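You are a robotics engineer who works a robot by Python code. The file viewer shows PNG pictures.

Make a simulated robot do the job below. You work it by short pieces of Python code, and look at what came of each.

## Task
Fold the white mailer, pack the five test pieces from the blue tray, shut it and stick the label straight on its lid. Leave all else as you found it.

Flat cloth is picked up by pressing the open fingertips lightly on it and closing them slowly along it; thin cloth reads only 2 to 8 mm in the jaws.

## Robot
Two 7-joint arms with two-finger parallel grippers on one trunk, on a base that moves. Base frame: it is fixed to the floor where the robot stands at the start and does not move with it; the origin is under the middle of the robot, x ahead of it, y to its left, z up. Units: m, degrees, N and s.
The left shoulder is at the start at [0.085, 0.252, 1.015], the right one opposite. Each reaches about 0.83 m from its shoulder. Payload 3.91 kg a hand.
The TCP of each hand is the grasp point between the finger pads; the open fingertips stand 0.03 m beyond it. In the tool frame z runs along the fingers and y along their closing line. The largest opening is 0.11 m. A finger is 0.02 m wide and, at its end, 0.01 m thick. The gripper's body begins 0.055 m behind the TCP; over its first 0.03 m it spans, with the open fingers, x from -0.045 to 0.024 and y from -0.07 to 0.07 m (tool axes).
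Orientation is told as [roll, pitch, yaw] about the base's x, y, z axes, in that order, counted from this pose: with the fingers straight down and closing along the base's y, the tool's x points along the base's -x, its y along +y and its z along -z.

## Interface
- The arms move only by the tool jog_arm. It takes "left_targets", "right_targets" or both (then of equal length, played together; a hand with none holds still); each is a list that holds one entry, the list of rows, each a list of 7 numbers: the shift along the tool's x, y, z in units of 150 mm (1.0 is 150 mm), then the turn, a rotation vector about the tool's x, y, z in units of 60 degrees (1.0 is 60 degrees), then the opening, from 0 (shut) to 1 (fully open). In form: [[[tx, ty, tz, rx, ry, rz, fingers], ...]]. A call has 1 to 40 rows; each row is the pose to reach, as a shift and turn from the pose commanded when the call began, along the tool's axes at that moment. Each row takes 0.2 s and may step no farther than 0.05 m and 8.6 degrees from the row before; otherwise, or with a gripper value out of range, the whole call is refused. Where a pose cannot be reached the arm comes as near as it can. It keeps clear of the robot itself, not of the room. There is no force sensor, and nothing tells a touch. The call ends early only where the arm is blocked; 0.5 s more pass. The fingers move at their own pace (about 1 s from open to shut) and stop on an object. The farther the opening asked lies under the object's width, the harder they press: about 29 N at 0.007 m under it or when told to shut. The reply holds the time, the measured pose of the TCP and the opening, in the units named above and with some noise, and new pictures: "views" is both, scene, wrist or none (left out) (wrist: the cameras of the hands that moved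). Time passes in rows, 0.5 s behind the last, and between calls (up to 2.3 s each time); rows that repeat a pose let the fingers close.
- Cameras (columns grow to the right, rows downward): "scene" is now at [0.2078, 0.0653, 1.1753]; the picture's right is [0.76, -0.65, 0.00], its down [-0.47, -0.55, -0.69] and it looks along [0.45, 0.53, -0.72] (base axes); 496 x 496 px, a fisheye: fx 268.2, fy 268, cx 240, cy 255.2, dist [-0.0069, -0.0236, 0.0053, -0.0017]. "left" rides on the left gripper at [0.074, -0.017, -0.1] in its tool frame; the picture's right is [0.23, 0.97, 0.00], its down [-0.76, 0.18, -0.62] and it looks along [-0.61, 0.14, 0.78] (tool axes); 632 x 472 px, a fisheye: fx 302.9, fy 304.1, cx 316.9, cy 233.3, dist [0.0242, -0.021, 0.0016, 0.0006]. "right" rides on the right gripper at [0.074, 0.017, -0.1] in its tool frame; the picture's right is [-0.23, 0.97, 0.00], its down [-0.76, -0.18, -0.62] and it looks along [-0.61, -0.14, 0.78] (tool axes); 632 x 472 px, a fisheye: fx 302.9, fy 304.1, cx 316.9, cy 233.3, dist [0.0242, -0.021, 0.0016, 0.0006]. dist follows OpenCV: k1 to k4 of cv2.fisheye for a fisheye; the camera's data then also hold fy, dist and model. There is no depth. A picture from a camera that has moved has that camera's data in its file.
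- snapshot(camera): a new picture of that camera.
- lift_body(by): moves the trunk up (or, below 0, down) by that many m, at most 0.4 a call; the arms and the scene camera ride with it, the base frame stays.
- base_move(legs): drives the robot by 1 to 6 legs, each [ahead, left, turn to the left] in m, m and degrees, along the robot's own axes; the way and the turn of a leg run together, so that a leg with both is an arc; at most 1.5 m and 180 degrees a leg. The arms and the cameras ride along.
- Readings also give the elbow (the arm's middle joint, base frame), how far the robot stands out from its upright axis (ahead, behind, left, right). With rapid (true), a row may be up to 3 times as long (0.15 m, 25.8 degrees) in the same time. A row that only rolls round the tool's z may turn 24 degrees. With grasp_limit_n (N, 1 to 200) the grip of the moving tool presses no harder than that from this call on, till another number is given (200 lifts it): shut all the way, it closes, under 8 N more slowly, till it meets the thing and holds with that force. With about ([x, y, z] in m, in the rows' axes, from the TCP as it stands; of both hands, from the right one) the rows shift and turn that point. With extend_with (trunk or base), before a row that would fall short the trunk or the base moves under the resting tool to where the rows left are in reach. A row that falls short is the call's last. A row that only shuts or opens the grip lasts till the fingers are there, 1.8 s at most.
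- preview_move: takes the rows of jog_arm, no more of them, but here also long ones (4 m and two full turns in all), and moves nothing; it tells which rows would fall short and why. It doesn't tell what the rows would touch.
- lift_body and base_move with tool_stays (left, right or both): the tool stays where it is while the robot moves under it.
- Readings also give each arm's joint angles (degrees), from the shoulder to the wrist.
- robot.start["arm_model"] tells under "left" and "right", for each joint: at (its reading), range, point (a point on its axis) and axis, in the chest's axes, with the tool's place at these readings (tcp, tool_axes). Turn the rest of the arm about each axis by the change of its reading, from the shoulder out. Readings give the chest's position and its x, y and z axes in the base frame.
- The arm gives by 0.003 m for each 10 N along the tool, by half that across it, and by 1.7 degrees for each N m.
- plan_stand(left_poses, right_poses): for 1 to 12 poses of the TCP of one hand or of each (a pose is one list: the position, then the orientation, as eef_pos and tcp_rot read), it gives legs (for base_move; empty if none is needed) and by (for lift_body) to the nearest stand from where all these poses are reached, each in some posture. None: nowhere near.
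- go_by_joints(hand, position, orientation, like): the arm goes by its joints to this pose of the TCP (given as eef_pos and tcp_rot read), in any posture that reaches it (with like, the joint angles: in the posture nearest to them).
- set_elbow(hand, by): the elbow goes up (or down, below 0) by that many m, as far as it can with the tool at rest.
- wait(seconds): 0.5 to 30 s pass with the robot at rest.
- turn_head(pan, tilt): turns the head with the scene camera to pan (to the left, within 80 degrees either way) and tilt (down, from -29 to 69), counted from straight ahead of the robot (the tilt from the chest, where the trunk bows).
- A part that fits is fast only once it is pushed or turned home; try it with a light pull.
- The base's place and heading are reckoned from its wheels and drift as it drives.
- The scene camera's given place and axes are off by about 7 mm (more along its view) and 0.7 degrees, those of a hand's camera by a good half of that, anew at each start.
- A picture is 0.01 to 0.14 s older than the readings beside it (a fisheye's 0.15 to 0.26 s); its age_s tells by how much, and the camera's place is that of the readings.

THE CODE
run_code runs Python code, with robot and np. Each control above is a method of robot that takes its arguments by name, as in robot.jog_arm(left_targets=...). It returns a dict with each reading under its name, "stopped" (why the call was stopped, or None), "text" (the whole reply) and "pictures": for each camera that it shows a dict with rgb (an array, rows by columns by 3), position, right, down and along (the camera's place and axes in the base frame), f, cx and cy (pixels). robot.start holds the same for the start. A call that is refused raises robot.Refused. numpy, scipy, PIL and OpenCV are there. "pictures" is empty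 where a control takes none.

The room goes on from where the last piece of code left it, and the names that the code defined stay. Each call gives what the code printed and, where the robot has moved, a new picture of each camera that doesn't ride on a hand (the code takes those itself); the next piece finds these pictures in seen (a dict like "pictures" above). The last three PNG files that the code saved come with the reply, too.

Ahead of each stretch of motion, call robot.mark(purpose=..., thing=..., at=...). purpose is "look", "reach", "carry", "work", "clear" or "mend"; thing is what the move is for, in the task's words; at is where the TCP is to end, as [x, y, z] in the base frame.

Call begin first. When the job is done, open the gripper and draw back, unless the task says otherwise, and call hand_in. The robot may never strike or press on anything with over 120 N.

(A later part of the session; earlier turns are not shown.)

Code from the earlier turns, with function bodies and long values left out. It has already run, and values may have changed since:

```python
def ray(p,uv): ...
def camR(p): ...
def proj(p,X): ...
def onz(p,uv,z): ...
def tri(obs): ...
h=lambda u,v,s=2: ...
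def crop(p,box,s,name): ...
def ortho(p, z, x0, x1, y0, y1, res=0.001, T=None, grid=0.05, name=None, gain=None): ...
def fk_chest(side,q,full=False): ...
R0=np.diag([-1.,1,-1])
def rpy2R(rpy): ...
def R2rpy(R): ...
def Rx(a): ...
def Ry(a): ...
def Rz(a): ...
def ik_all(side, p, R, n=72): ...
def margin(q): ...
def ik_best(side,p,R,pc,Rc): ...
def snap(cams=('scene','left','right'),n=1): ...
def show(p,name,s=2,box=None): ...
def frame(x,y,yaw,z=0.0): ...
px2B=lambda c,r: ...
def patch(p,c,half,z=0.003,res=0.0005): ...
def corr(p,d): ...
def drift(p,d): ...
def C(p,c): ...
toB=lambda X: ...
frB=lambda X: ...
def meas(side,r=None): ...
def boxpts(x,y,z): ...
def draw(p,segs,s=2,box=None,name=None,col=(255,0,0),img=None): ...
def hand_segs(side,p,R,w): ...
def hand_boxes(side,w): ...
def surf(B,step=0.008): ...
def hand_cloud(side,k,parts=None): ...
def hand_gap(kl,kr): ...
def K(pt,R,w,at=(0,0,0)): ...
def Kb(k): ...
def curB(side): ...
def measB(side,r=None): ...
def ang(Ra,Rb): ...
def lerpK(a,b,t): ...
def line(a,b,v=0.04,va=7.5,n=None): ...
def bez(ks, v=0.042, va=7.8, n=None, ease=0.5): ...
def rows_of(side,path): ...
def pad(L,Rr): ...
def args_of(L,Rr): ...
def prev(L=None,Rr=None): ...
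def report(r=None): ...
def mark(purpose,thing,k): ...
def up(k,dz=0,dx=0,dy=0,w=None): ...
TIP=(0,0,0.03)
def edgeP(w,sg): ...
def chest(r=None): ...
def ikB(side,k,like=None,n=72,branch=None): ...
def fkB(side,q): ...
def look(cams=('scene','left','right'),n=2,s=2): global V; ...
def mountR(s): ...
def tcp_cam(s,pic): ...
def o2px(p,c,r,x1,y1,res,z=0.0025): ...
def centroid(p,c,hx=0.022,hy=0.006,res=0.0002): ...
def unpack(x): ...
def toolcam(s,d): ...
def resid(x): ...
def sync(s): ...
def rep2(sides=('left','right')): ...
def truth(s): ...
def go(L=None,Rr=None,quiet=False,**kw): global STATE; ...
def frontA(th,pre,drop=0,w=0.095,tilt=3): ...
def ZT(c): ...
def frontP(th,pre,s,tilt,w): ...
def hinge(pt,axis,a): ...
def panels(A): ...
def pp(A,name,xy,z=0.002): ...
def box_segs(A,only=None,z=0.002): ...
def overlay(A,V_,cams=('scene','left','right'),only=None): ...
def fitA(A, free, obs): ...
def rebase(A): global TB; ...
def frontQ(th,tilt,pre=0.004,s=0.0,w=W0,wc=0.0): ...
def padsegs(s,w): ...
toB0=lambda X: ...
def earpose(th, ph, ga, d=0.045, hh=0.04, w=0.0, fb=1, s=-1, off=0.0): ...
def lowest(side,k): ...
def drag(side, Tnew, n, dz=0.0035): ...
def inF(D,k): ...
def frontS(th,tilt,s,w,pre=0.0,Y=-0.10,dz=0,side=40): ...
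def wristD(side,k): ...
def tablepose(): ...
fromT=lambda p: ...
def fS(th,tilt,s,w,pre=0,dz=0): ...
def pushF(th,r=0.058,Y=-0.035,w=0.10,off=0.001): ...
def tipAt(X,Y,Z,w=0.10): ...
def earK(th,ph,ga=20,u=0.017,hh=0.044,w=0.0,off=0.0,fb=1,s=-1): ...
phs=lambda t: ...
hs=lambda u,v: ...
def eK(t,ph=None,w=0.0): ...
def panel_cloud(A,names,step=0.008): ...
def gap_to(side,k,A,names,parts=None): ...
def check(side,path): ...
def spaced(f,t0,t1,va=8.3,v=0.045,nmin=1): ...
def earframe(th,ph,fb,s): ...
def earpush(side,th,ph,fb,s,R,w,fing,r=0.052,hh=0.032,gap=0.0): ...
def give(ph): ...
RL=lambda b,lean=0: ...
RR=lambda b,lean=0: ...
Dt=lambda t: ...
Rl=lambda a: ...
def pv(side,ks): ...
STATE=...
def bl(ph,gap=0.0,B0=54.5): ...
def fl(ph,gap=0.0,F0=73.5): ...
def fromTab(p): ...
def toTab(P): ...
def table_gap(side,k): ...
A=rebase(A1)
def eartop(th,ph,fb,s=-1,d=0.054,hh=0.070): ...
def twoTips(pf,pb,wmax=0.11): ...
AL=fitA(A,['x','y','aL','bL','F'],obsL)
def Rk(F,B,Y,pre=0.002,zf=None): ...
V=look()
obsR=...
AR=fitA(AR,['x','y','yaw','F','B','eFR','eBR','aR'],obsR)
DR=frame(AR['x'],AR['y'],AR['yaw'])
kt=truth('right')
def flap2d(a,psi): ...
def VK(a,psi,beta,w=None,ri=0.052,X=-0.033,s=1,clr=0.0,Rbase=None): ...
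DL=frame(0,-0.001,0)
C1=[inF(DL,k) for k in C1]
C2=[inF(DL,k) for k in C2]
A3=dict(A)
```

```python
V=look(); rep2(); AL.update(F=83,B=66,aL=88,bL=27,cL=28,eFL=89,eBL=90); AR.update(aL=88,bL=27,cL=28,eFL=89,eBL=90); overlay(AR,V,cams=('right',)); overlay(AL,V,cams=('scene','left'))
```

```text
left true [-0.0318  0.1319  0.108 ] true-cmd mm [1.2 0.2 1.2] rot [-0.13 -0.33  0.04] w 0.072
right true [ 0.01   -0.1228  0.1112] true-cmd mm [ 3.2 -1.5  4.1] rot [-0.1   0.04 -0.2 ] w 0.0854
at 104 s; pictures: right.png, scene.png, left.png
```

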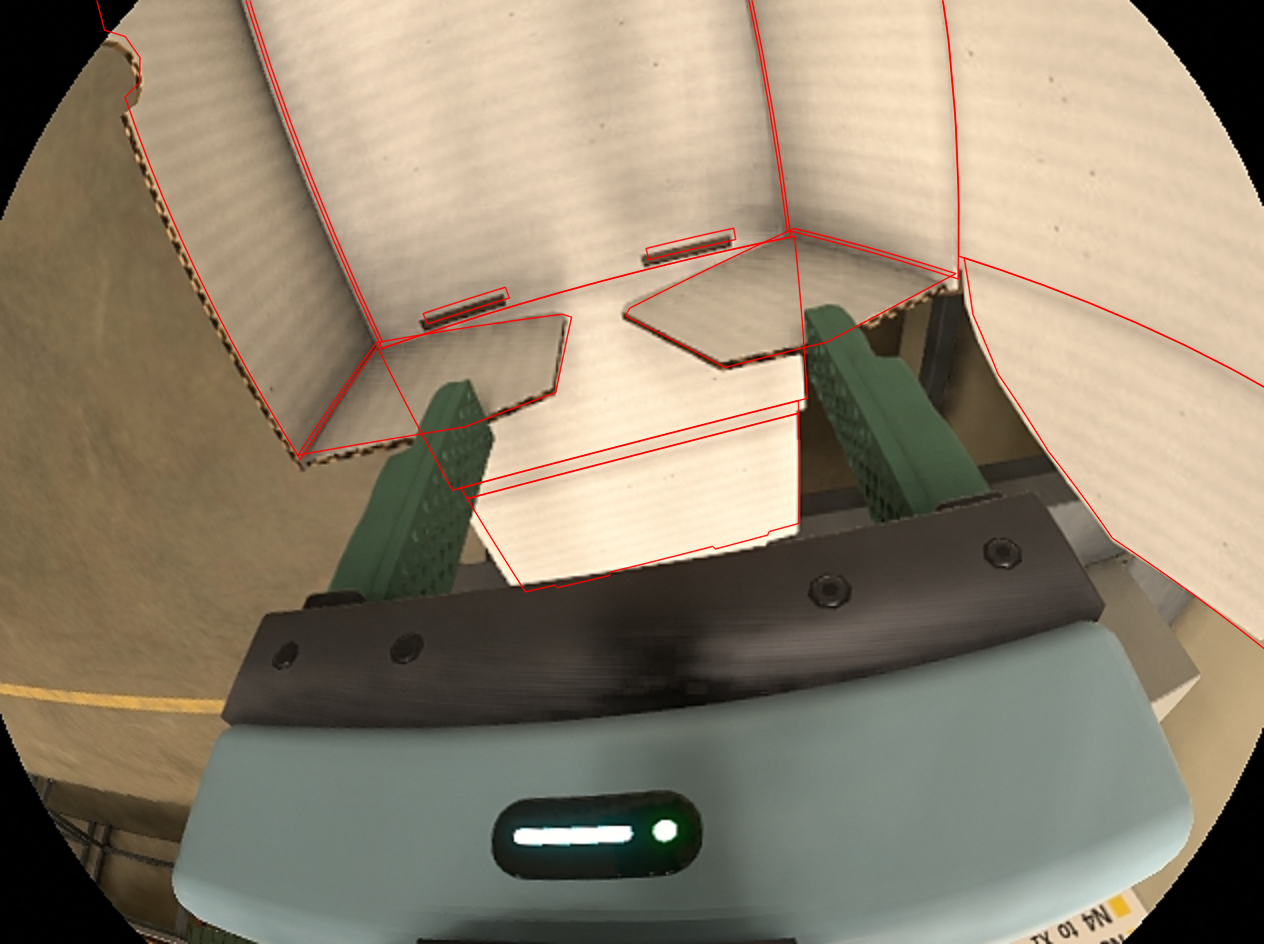

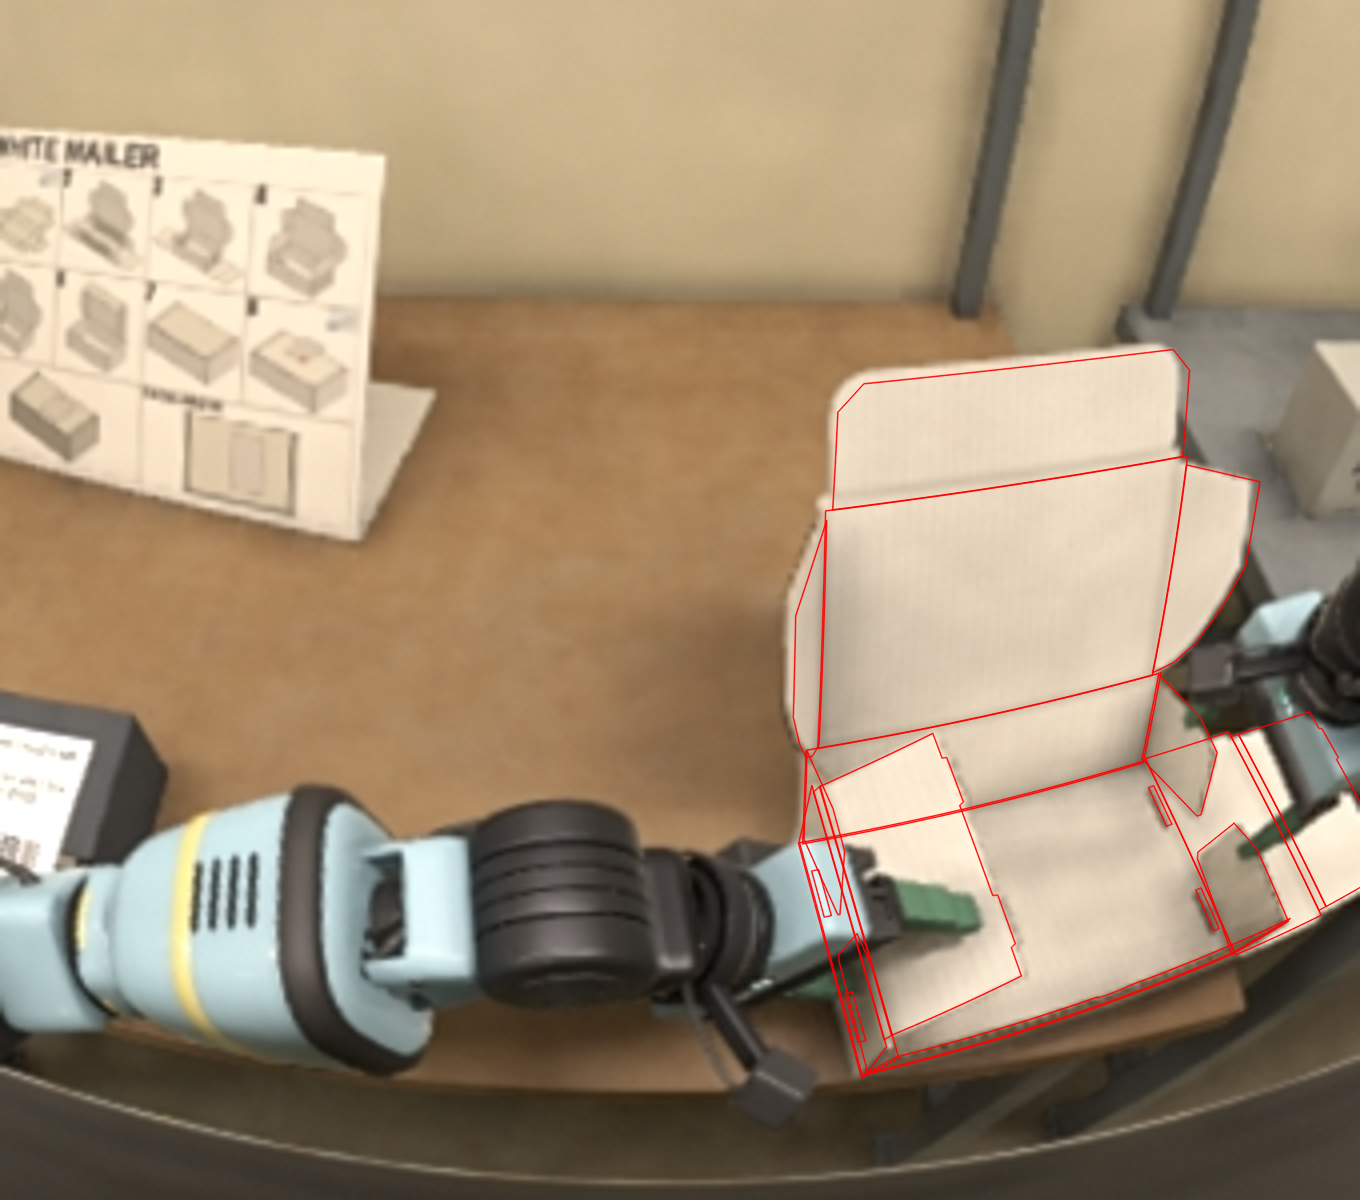

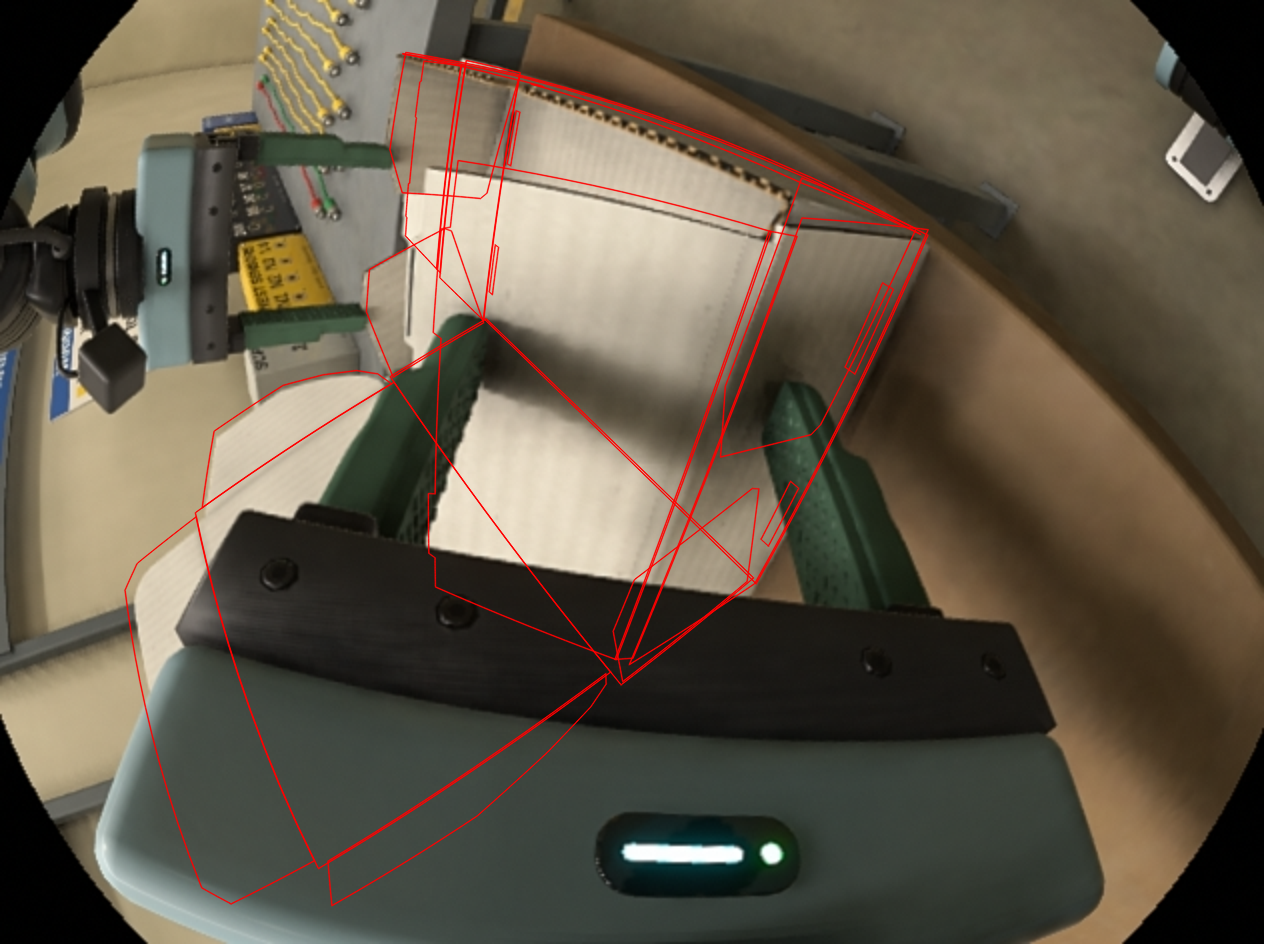

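```python
obsL=[(V['left'],'aL',(-.083,.128,0.0),h(924,240)),(V['left'],'aL',(-.083,.2045,0.001),h(786,226)),(V['left'],'cL',(-.0757,.284,0.0),h(427,170)),(V['left'],'cL',(-.0785,.2115,0.0),h(768,239)),(V['left'],'F',(-.1567,.1253,0.001),h(791,195)),(V['left'],'F',(-.1567,-.1253,0.001),h(401,55)),
      (V['scene'],'cL',(-.0757,.284,0.0),hs(1026,973)),(V['scene'],'cL',(.0757,.284,0.0),hs(937,733))]
AL=fitA(AL,['x','y','yaw','aL','bL','cL','F'],obsL)
DR0=frame(-0.0024,0.0031,0.3186); DR=DR0
DL=frame(AL['x'],AL['y'],AL['yaw'])
C2=[inF(DL,k) for k in [VK(90,163,43,clr=0.0005),VK(90,182,35),VK(90,203,27),VK(90,225,19),VK(90,245,11),VK(90,260,4),VK(90,270,0)]]
R2=[Rk(87,75,-0.125,0.003),Rk(88,82,-0.1255,0.003),Rk(89,85.5,-0.126,0.003),Rk(89,87,-0.126,0.003),Rk(89.5,88.5,-0.126,0.003),Rk(89.5,89,-0.126,0.003),Rk(89.5,89,-0.126,0.003)]
print(check('left',C2),check('right',R2)); print(np.round(curB('left')[0],4),[np.round(k[0],4) for k in C2[:2]]); prev(C2,R2)
```

```text
{'x': 0.0001, 'y': -0.004, 'yaw': -0.9761, 'aL': 89.864, 'bL': 1.267, 'cL': 45.0104, 'F': 84.9795} res [ 1.4 -1.8  1.1 -2.1  2.   1.3 -3.   1.  -0.5  0.4  0.1 -1.4 -2.8 -0.6 -1.8 -2.4]
[] []
[-0.033   0.1317  0.1068] [array([-0.0309,  0.119 ,  0.0955]), array([-0.0309,  0.1137,  0.0858])]
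rows 7 min hand gap 0.092 at 6
every row is in reach
at 104 s; pictures: scene
```

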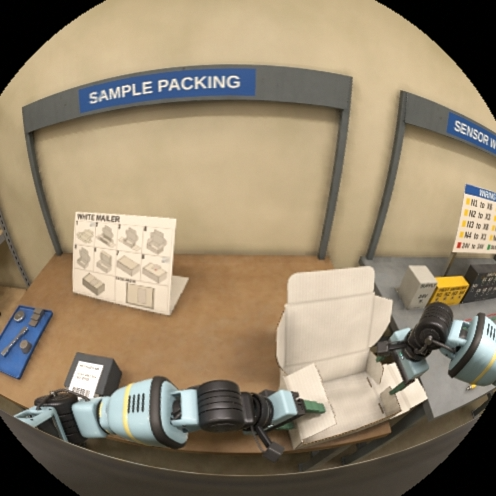

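```python
r=go(C2[:4],R2[:4])
```

```text
t 105.6 q L [63.5, 3.0, -79.4, 99.9, 47.3, -80.4, 96.6] R [52.9, 65.5, -53.1, 113.2, -113.0, 85.7, -57.7]
left true [-0.0308  0.1156  0.0894] true-cmd mm [ 0.2  2.8 24.6] rot [-3.44 -0.46  0.07] w 0.0555
right true [-0.001  -0.1205  0.1057] true-cmd mm [0.8 2.4 5.8] rot [-0.35 -0.39 -0.09] w 0.0551
at 106 s; pictures: scene
```

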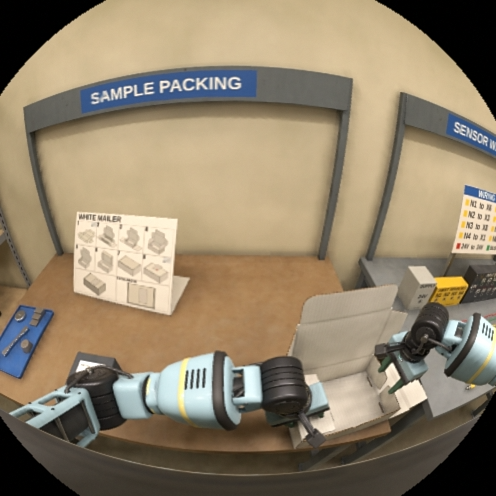

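```python
V=look(); rep2(); u_=dict(F=87,B=85,aL=90,bL=67,cL=68,eFL=90,eBL=90); AL.update(u_); AR.update(u_); overlay(AR,V,cams=('right',)); overlay(AL,V,cams=('scene','left'))
```

```text
left true [-0.0308  0.1158  0.0894] true-cmd mm [ 0.2  2.9 24.6] rot [-3.46 -0.52  0.09] w 0.0555
right true [-0.002  -0.1207  0.1041] true-cmd mm [-0.2  2.2  4.3] rot [-0.17 -0.39 -0.02] w 0.0551
at 110 s; pictures: right.png, scene.png, left.png
```

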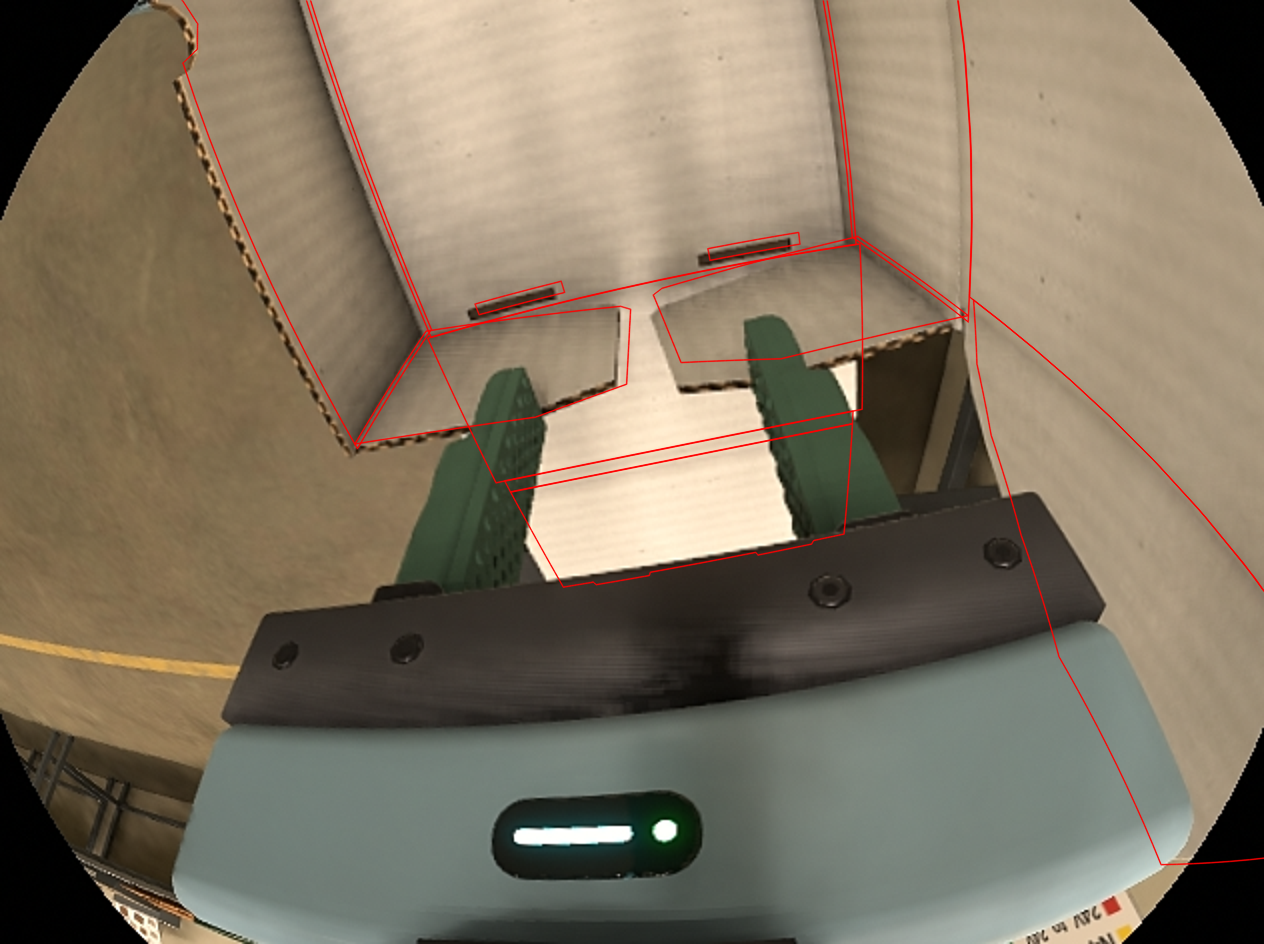

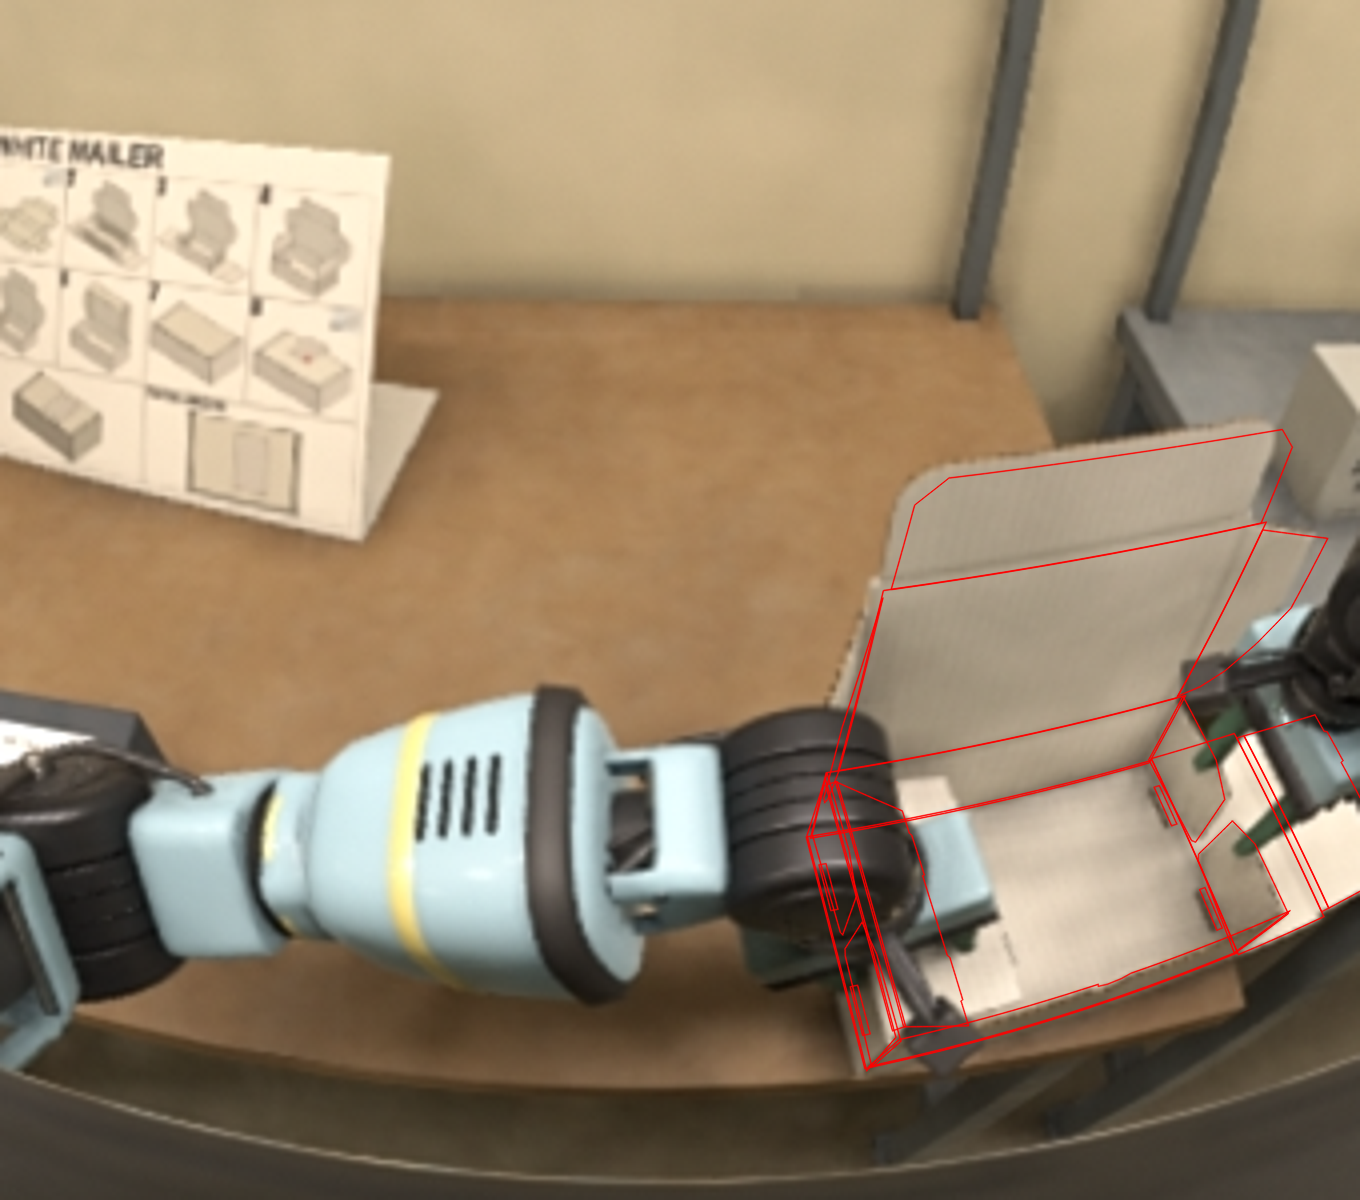

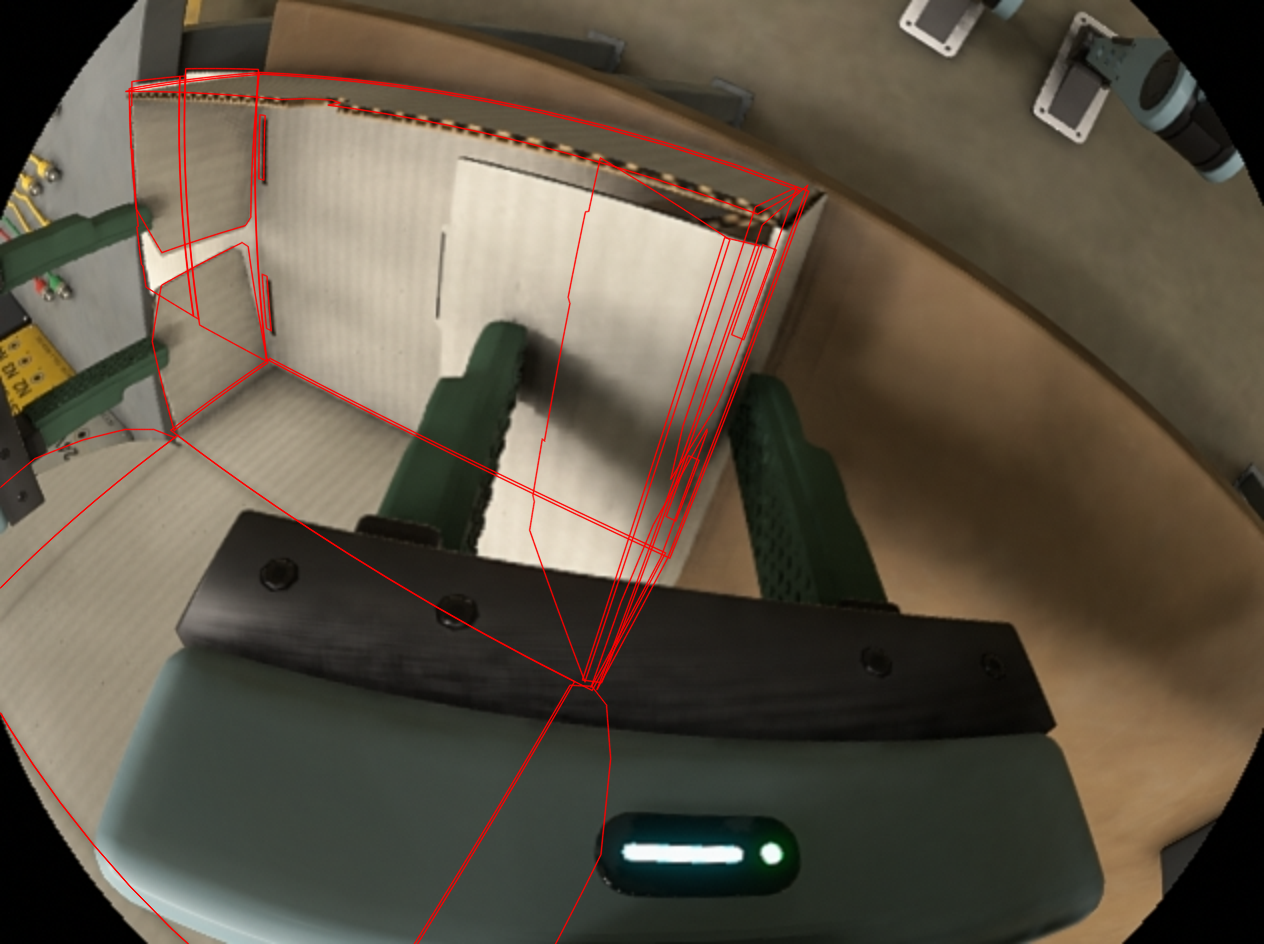

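```python
V=look(n=4)
show(V['left'],'z1.png',6,(200,60,430,190)); show(V['left'],'z2.png',3,(150,40,480,320)); show(V['scene'],'z3.png',8,(270,330,420,460))
print(STATE['text'])
```

```text
t: 105.6
left_eef_pos: [0.47, 0.2094, 0.891]
left_tcp_rot: [-22.3, -0.5, 28.4]
left_width: 0.0555
left_joint angles: [63.5, 3.0, -79.4, 99.9, 47.3, -80.4, 96.6]
left_elbow: [0.3058, 0.5452, 1.0166]
right_eef_pos: [0.6123, 0.0195, 0.9032]
right_tcp_rot: [1.9, -0.3, -60.7]
right_width: 0.0551
right_joint angles: [52.9, 65.5, -53.1, 113.2, -113.0, 85.7, -57.7]
right_elbow: [0.4424, -0.2393, 1.1163]
left joints allow a turn about the tool's z of: [300.0, -100.0]
right joints allow a turn about the tool's z of: [250.0, -110.0]
trunk travel left (down, up): [-0.484, 0.031]
robot x, y, heading: [0.1213, 0.221, 20.3]
stands out: [0.45, 0.28, 0.318, 0.618]
chest position: [0.1226, 0.2266, 1.2365]
chest axes: [[0.911, 0.3327, -0.2437], [-0.3438, 0.939, -0.0034], [0.2277, 0.0869, 0.9699]]
head pan, tilt: [0.0, 35.1]
at 113 s; pictures: z1.png, z2.png, z3.png
```

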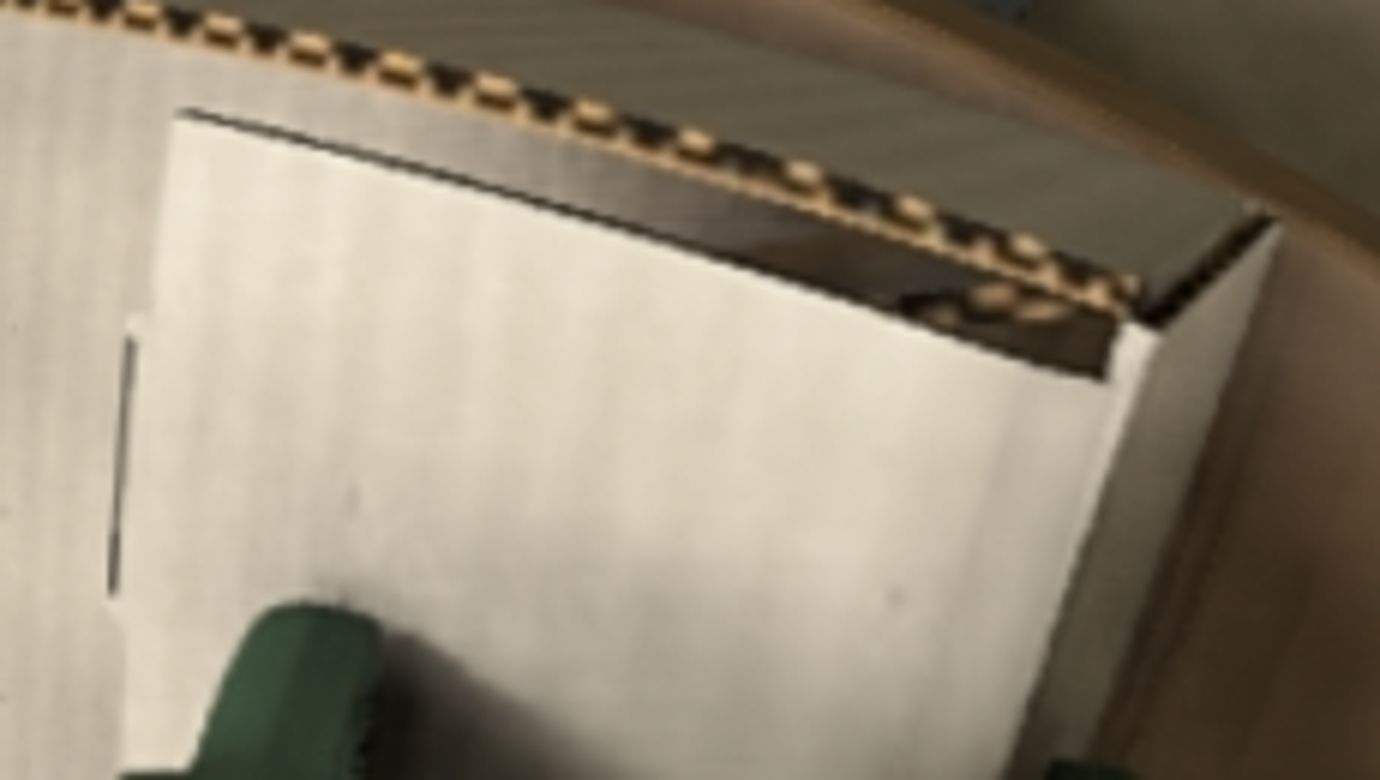

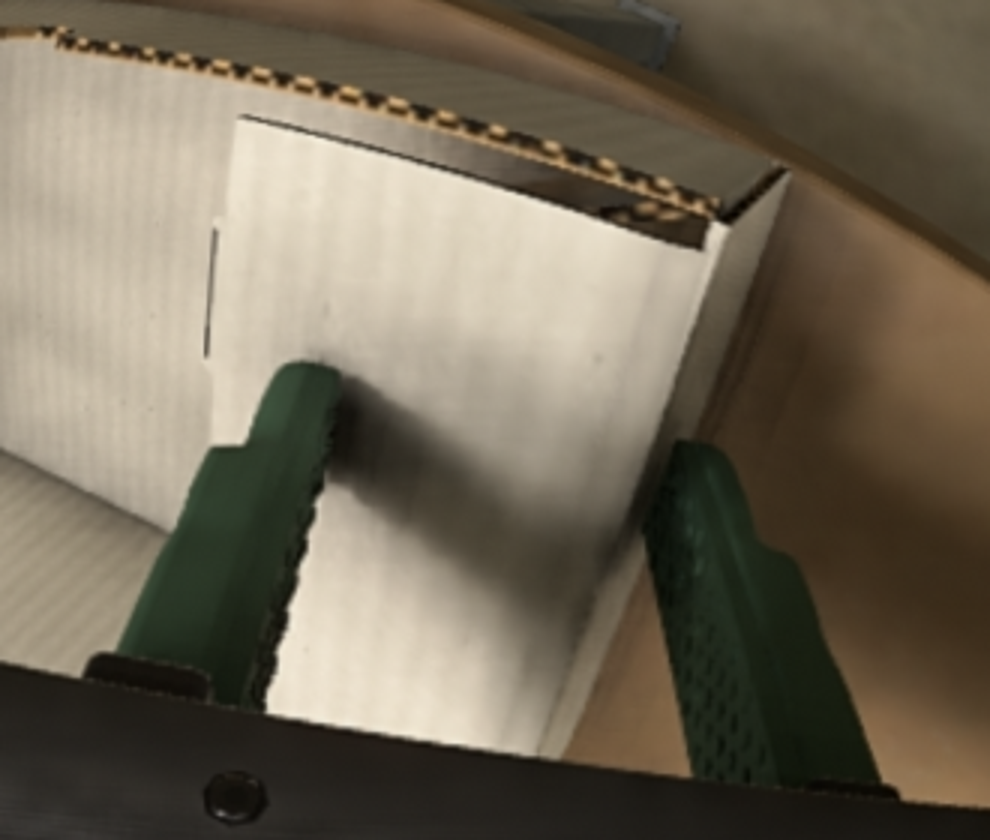

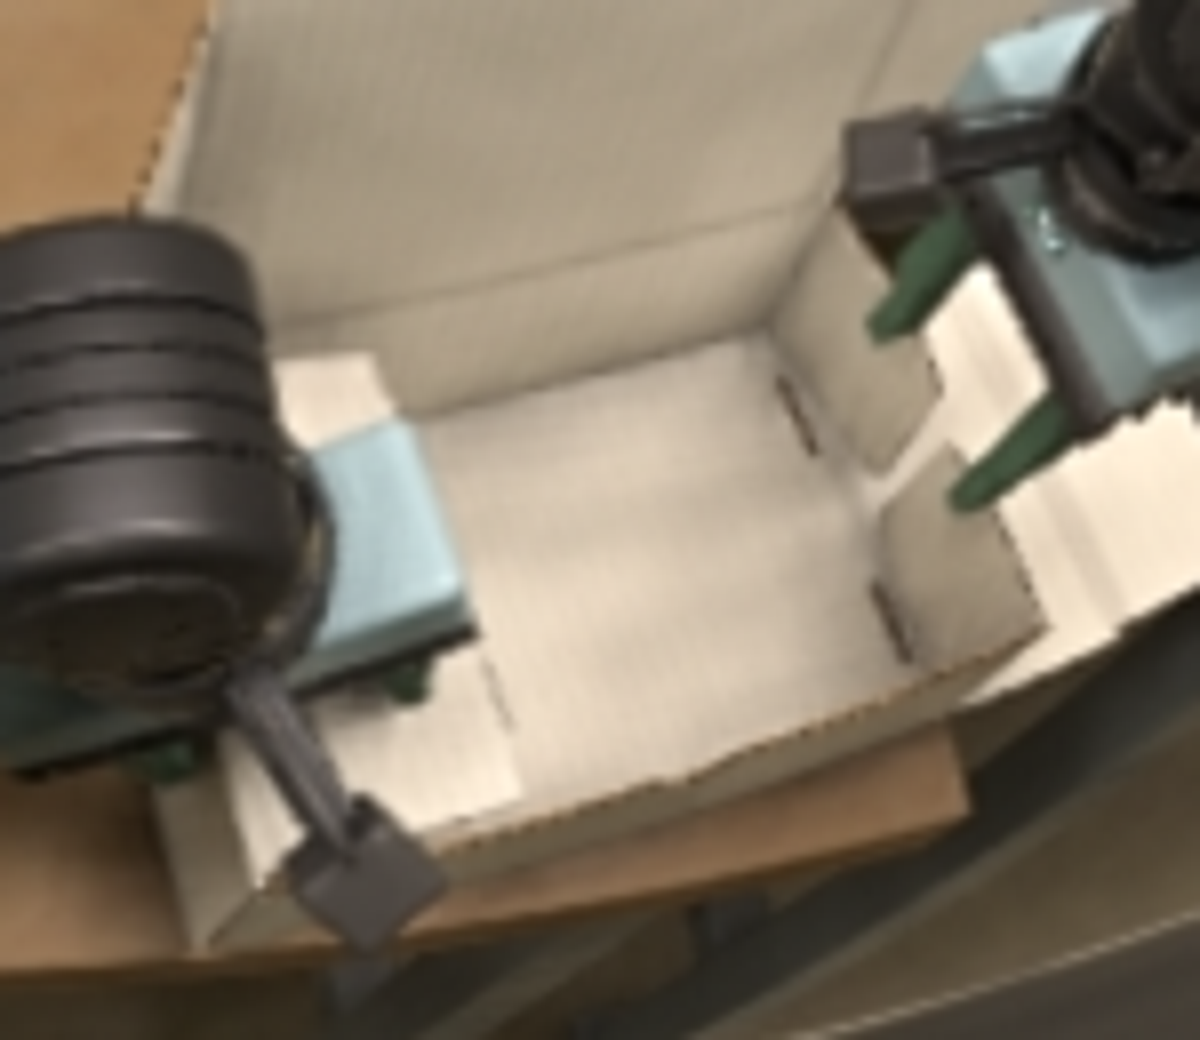

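```python
z1=lambda u,v:(200+(u+0.5)/6-0.5,60+(v+0.5)/6-0.5)
obsL=[(V['left'],'aL',(-.083,.128,0.0),z1(1280,224)),(V['left'],'aL',(-.083,.2045,0.0),z1(1160,333)),(V['left'],'cL',(-.0757,.284,0.0),z1(181,116)),(V['left'],'F',(-.1567,.1253,0.001),z1(1130,302)),(V['left'],'F',(-.1567,-.1253,0.001),h(128,96)),
      (V['left'],'base',(-.060,-.1222),h(264,117)),(V['left'],'base',(-.0267,-.1222),h(265,184)),(V['left'],'base',(.0267,-.1222),h(268,276)),(V['left'],'base',(.060,-.1222),h(274,333)),(V['left'],'B',(.157,-.1253,0.001),h(177,441))]
AL.update(bL=50,cL=50)
AL=fitA(AL,['x','y','yaw','aL','bL','cL','F','B'],obsL)
obs=[(V['left'],'eFL',(-.1537,.152,0.001),z1(905,305))]
AL['eFL']=130; AL=fitA(AL,['eFL'],obs)
overlay(AL,V,cams=('left',)); rep2()
```

```text
{'x': 0.0007, 'y': 0.0005, 'yaw': -0.6295, 'aL': 90.8792, 'bL': 63.8287, 'cL': 34.4104, 'F': 88.0237, 'B': 82.6778} res [-0.3 -1.8 -0.3  0.7  0.  -0.  -0.1  0.3  0.2 -0.7  1.2  0.2  0.3 -0.9  0.5  1.3 -0.2  0.1  0.3 -0.1]
{'eFL': 155.9759} res [-25.3   3.8]
left true [-0.0308  0.1158  0.0894] true-cmd mm [ 0.2  2.9 24.7] rot [-3.44 -0.56  0.1 ] w 0.0555
right true [-0.002  -0.1208  0.1041] true-cmd mm [-0.3  2.1  4.3] rot [-0.26 -0.38 -0.04] w 0.0551
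at 115 s; pictures: left.png
```

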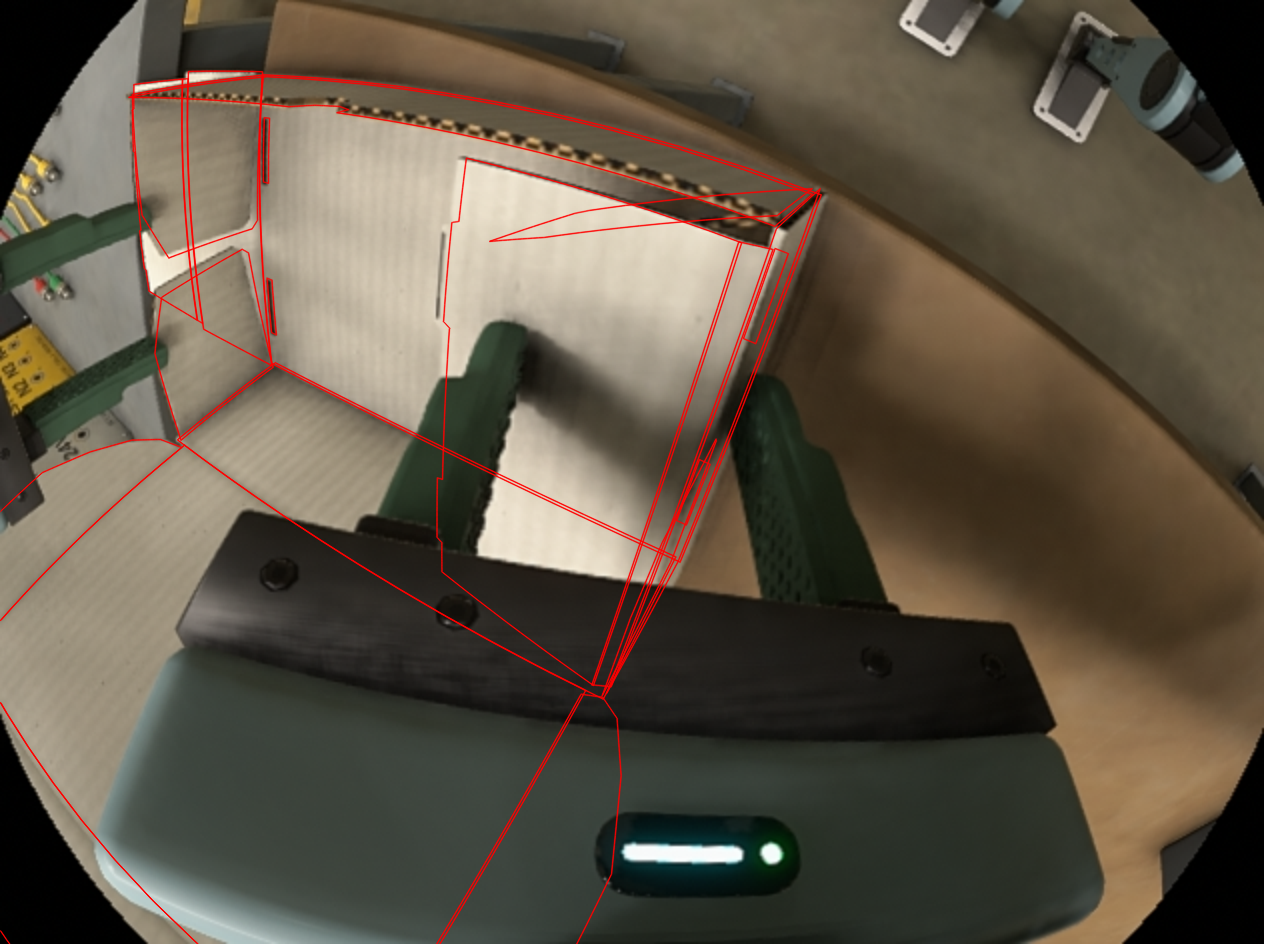

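```python
DL=frame(AL['x'],AL['y'],AL['yaw']); kt=truth('left')
M1=[(kt[0]+[0,0.001,0.0],Rx(-22)@Rz(-0.6)@R0,0.058),inF(DL,VK(85,184,27,clr=0.004,ri=0.05)),inF(DL,VK(80,178,31,clr=0.004,ri=0.05))]
for k in M1: print(np.round(k[0],4),round(k[2],4))
print(check('left',M1))
mark('mend','white mailer: left ear caught under the inner wall',M1[-1])
r=go(M1,None)
```

```text
[-0.0308  0.1168  0.0894] 0.058
[-0.031   0.123   0.0918] 0.0646
[-0.0309  0.1307  0.0937] 0.0642
[]
t 117.9 q L [60.6, 10.0, -77.8, 108.2, 45.0, -73.3, 96.6] R [53.1, 66.1, -52.8, 113.9, -112.7, 85.8, -57.3]
left true [-0.0317  0.1294  0.0961] true-cmd mm [-0.8 -1.3  2.4] rot [-0.1  -0.39 -0.  ] w 0.0643
right true [-0.0013 -0.1245  0.1031] true-cmd mm [ 0.5 -1.6  3.3] rot [-0.09 -0.4  -0.32] w 0.055
at 118 s; pictures: scene
```

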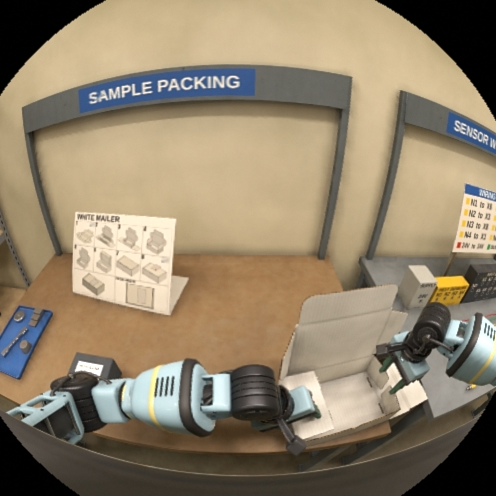

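```python
V=look(n=3); rep2(); AL.update(aL=80,bL=55,cL=43,eFL=85,eBL=85); overlay(AL,V,cams=('left',))
show(V['left'],'z1.png',6,(200,60,450,200)); show(V['right'],'right.png',2)
```

```text
left true [-0.0317  0.1296  0.0963] true-cmd mm [-0.8 -1.2  2.6] rot [-0.07 -0.48  0.  ] w 0.0643
right true [-0.0014 -0.1245  0.103 ] true-cmd mm [ 0.4 -1.6  3.2] rot [-0.1  -0.42 -0.32] w 0.055
at 118 s; pictures: left.png, z1.png, right.png
```

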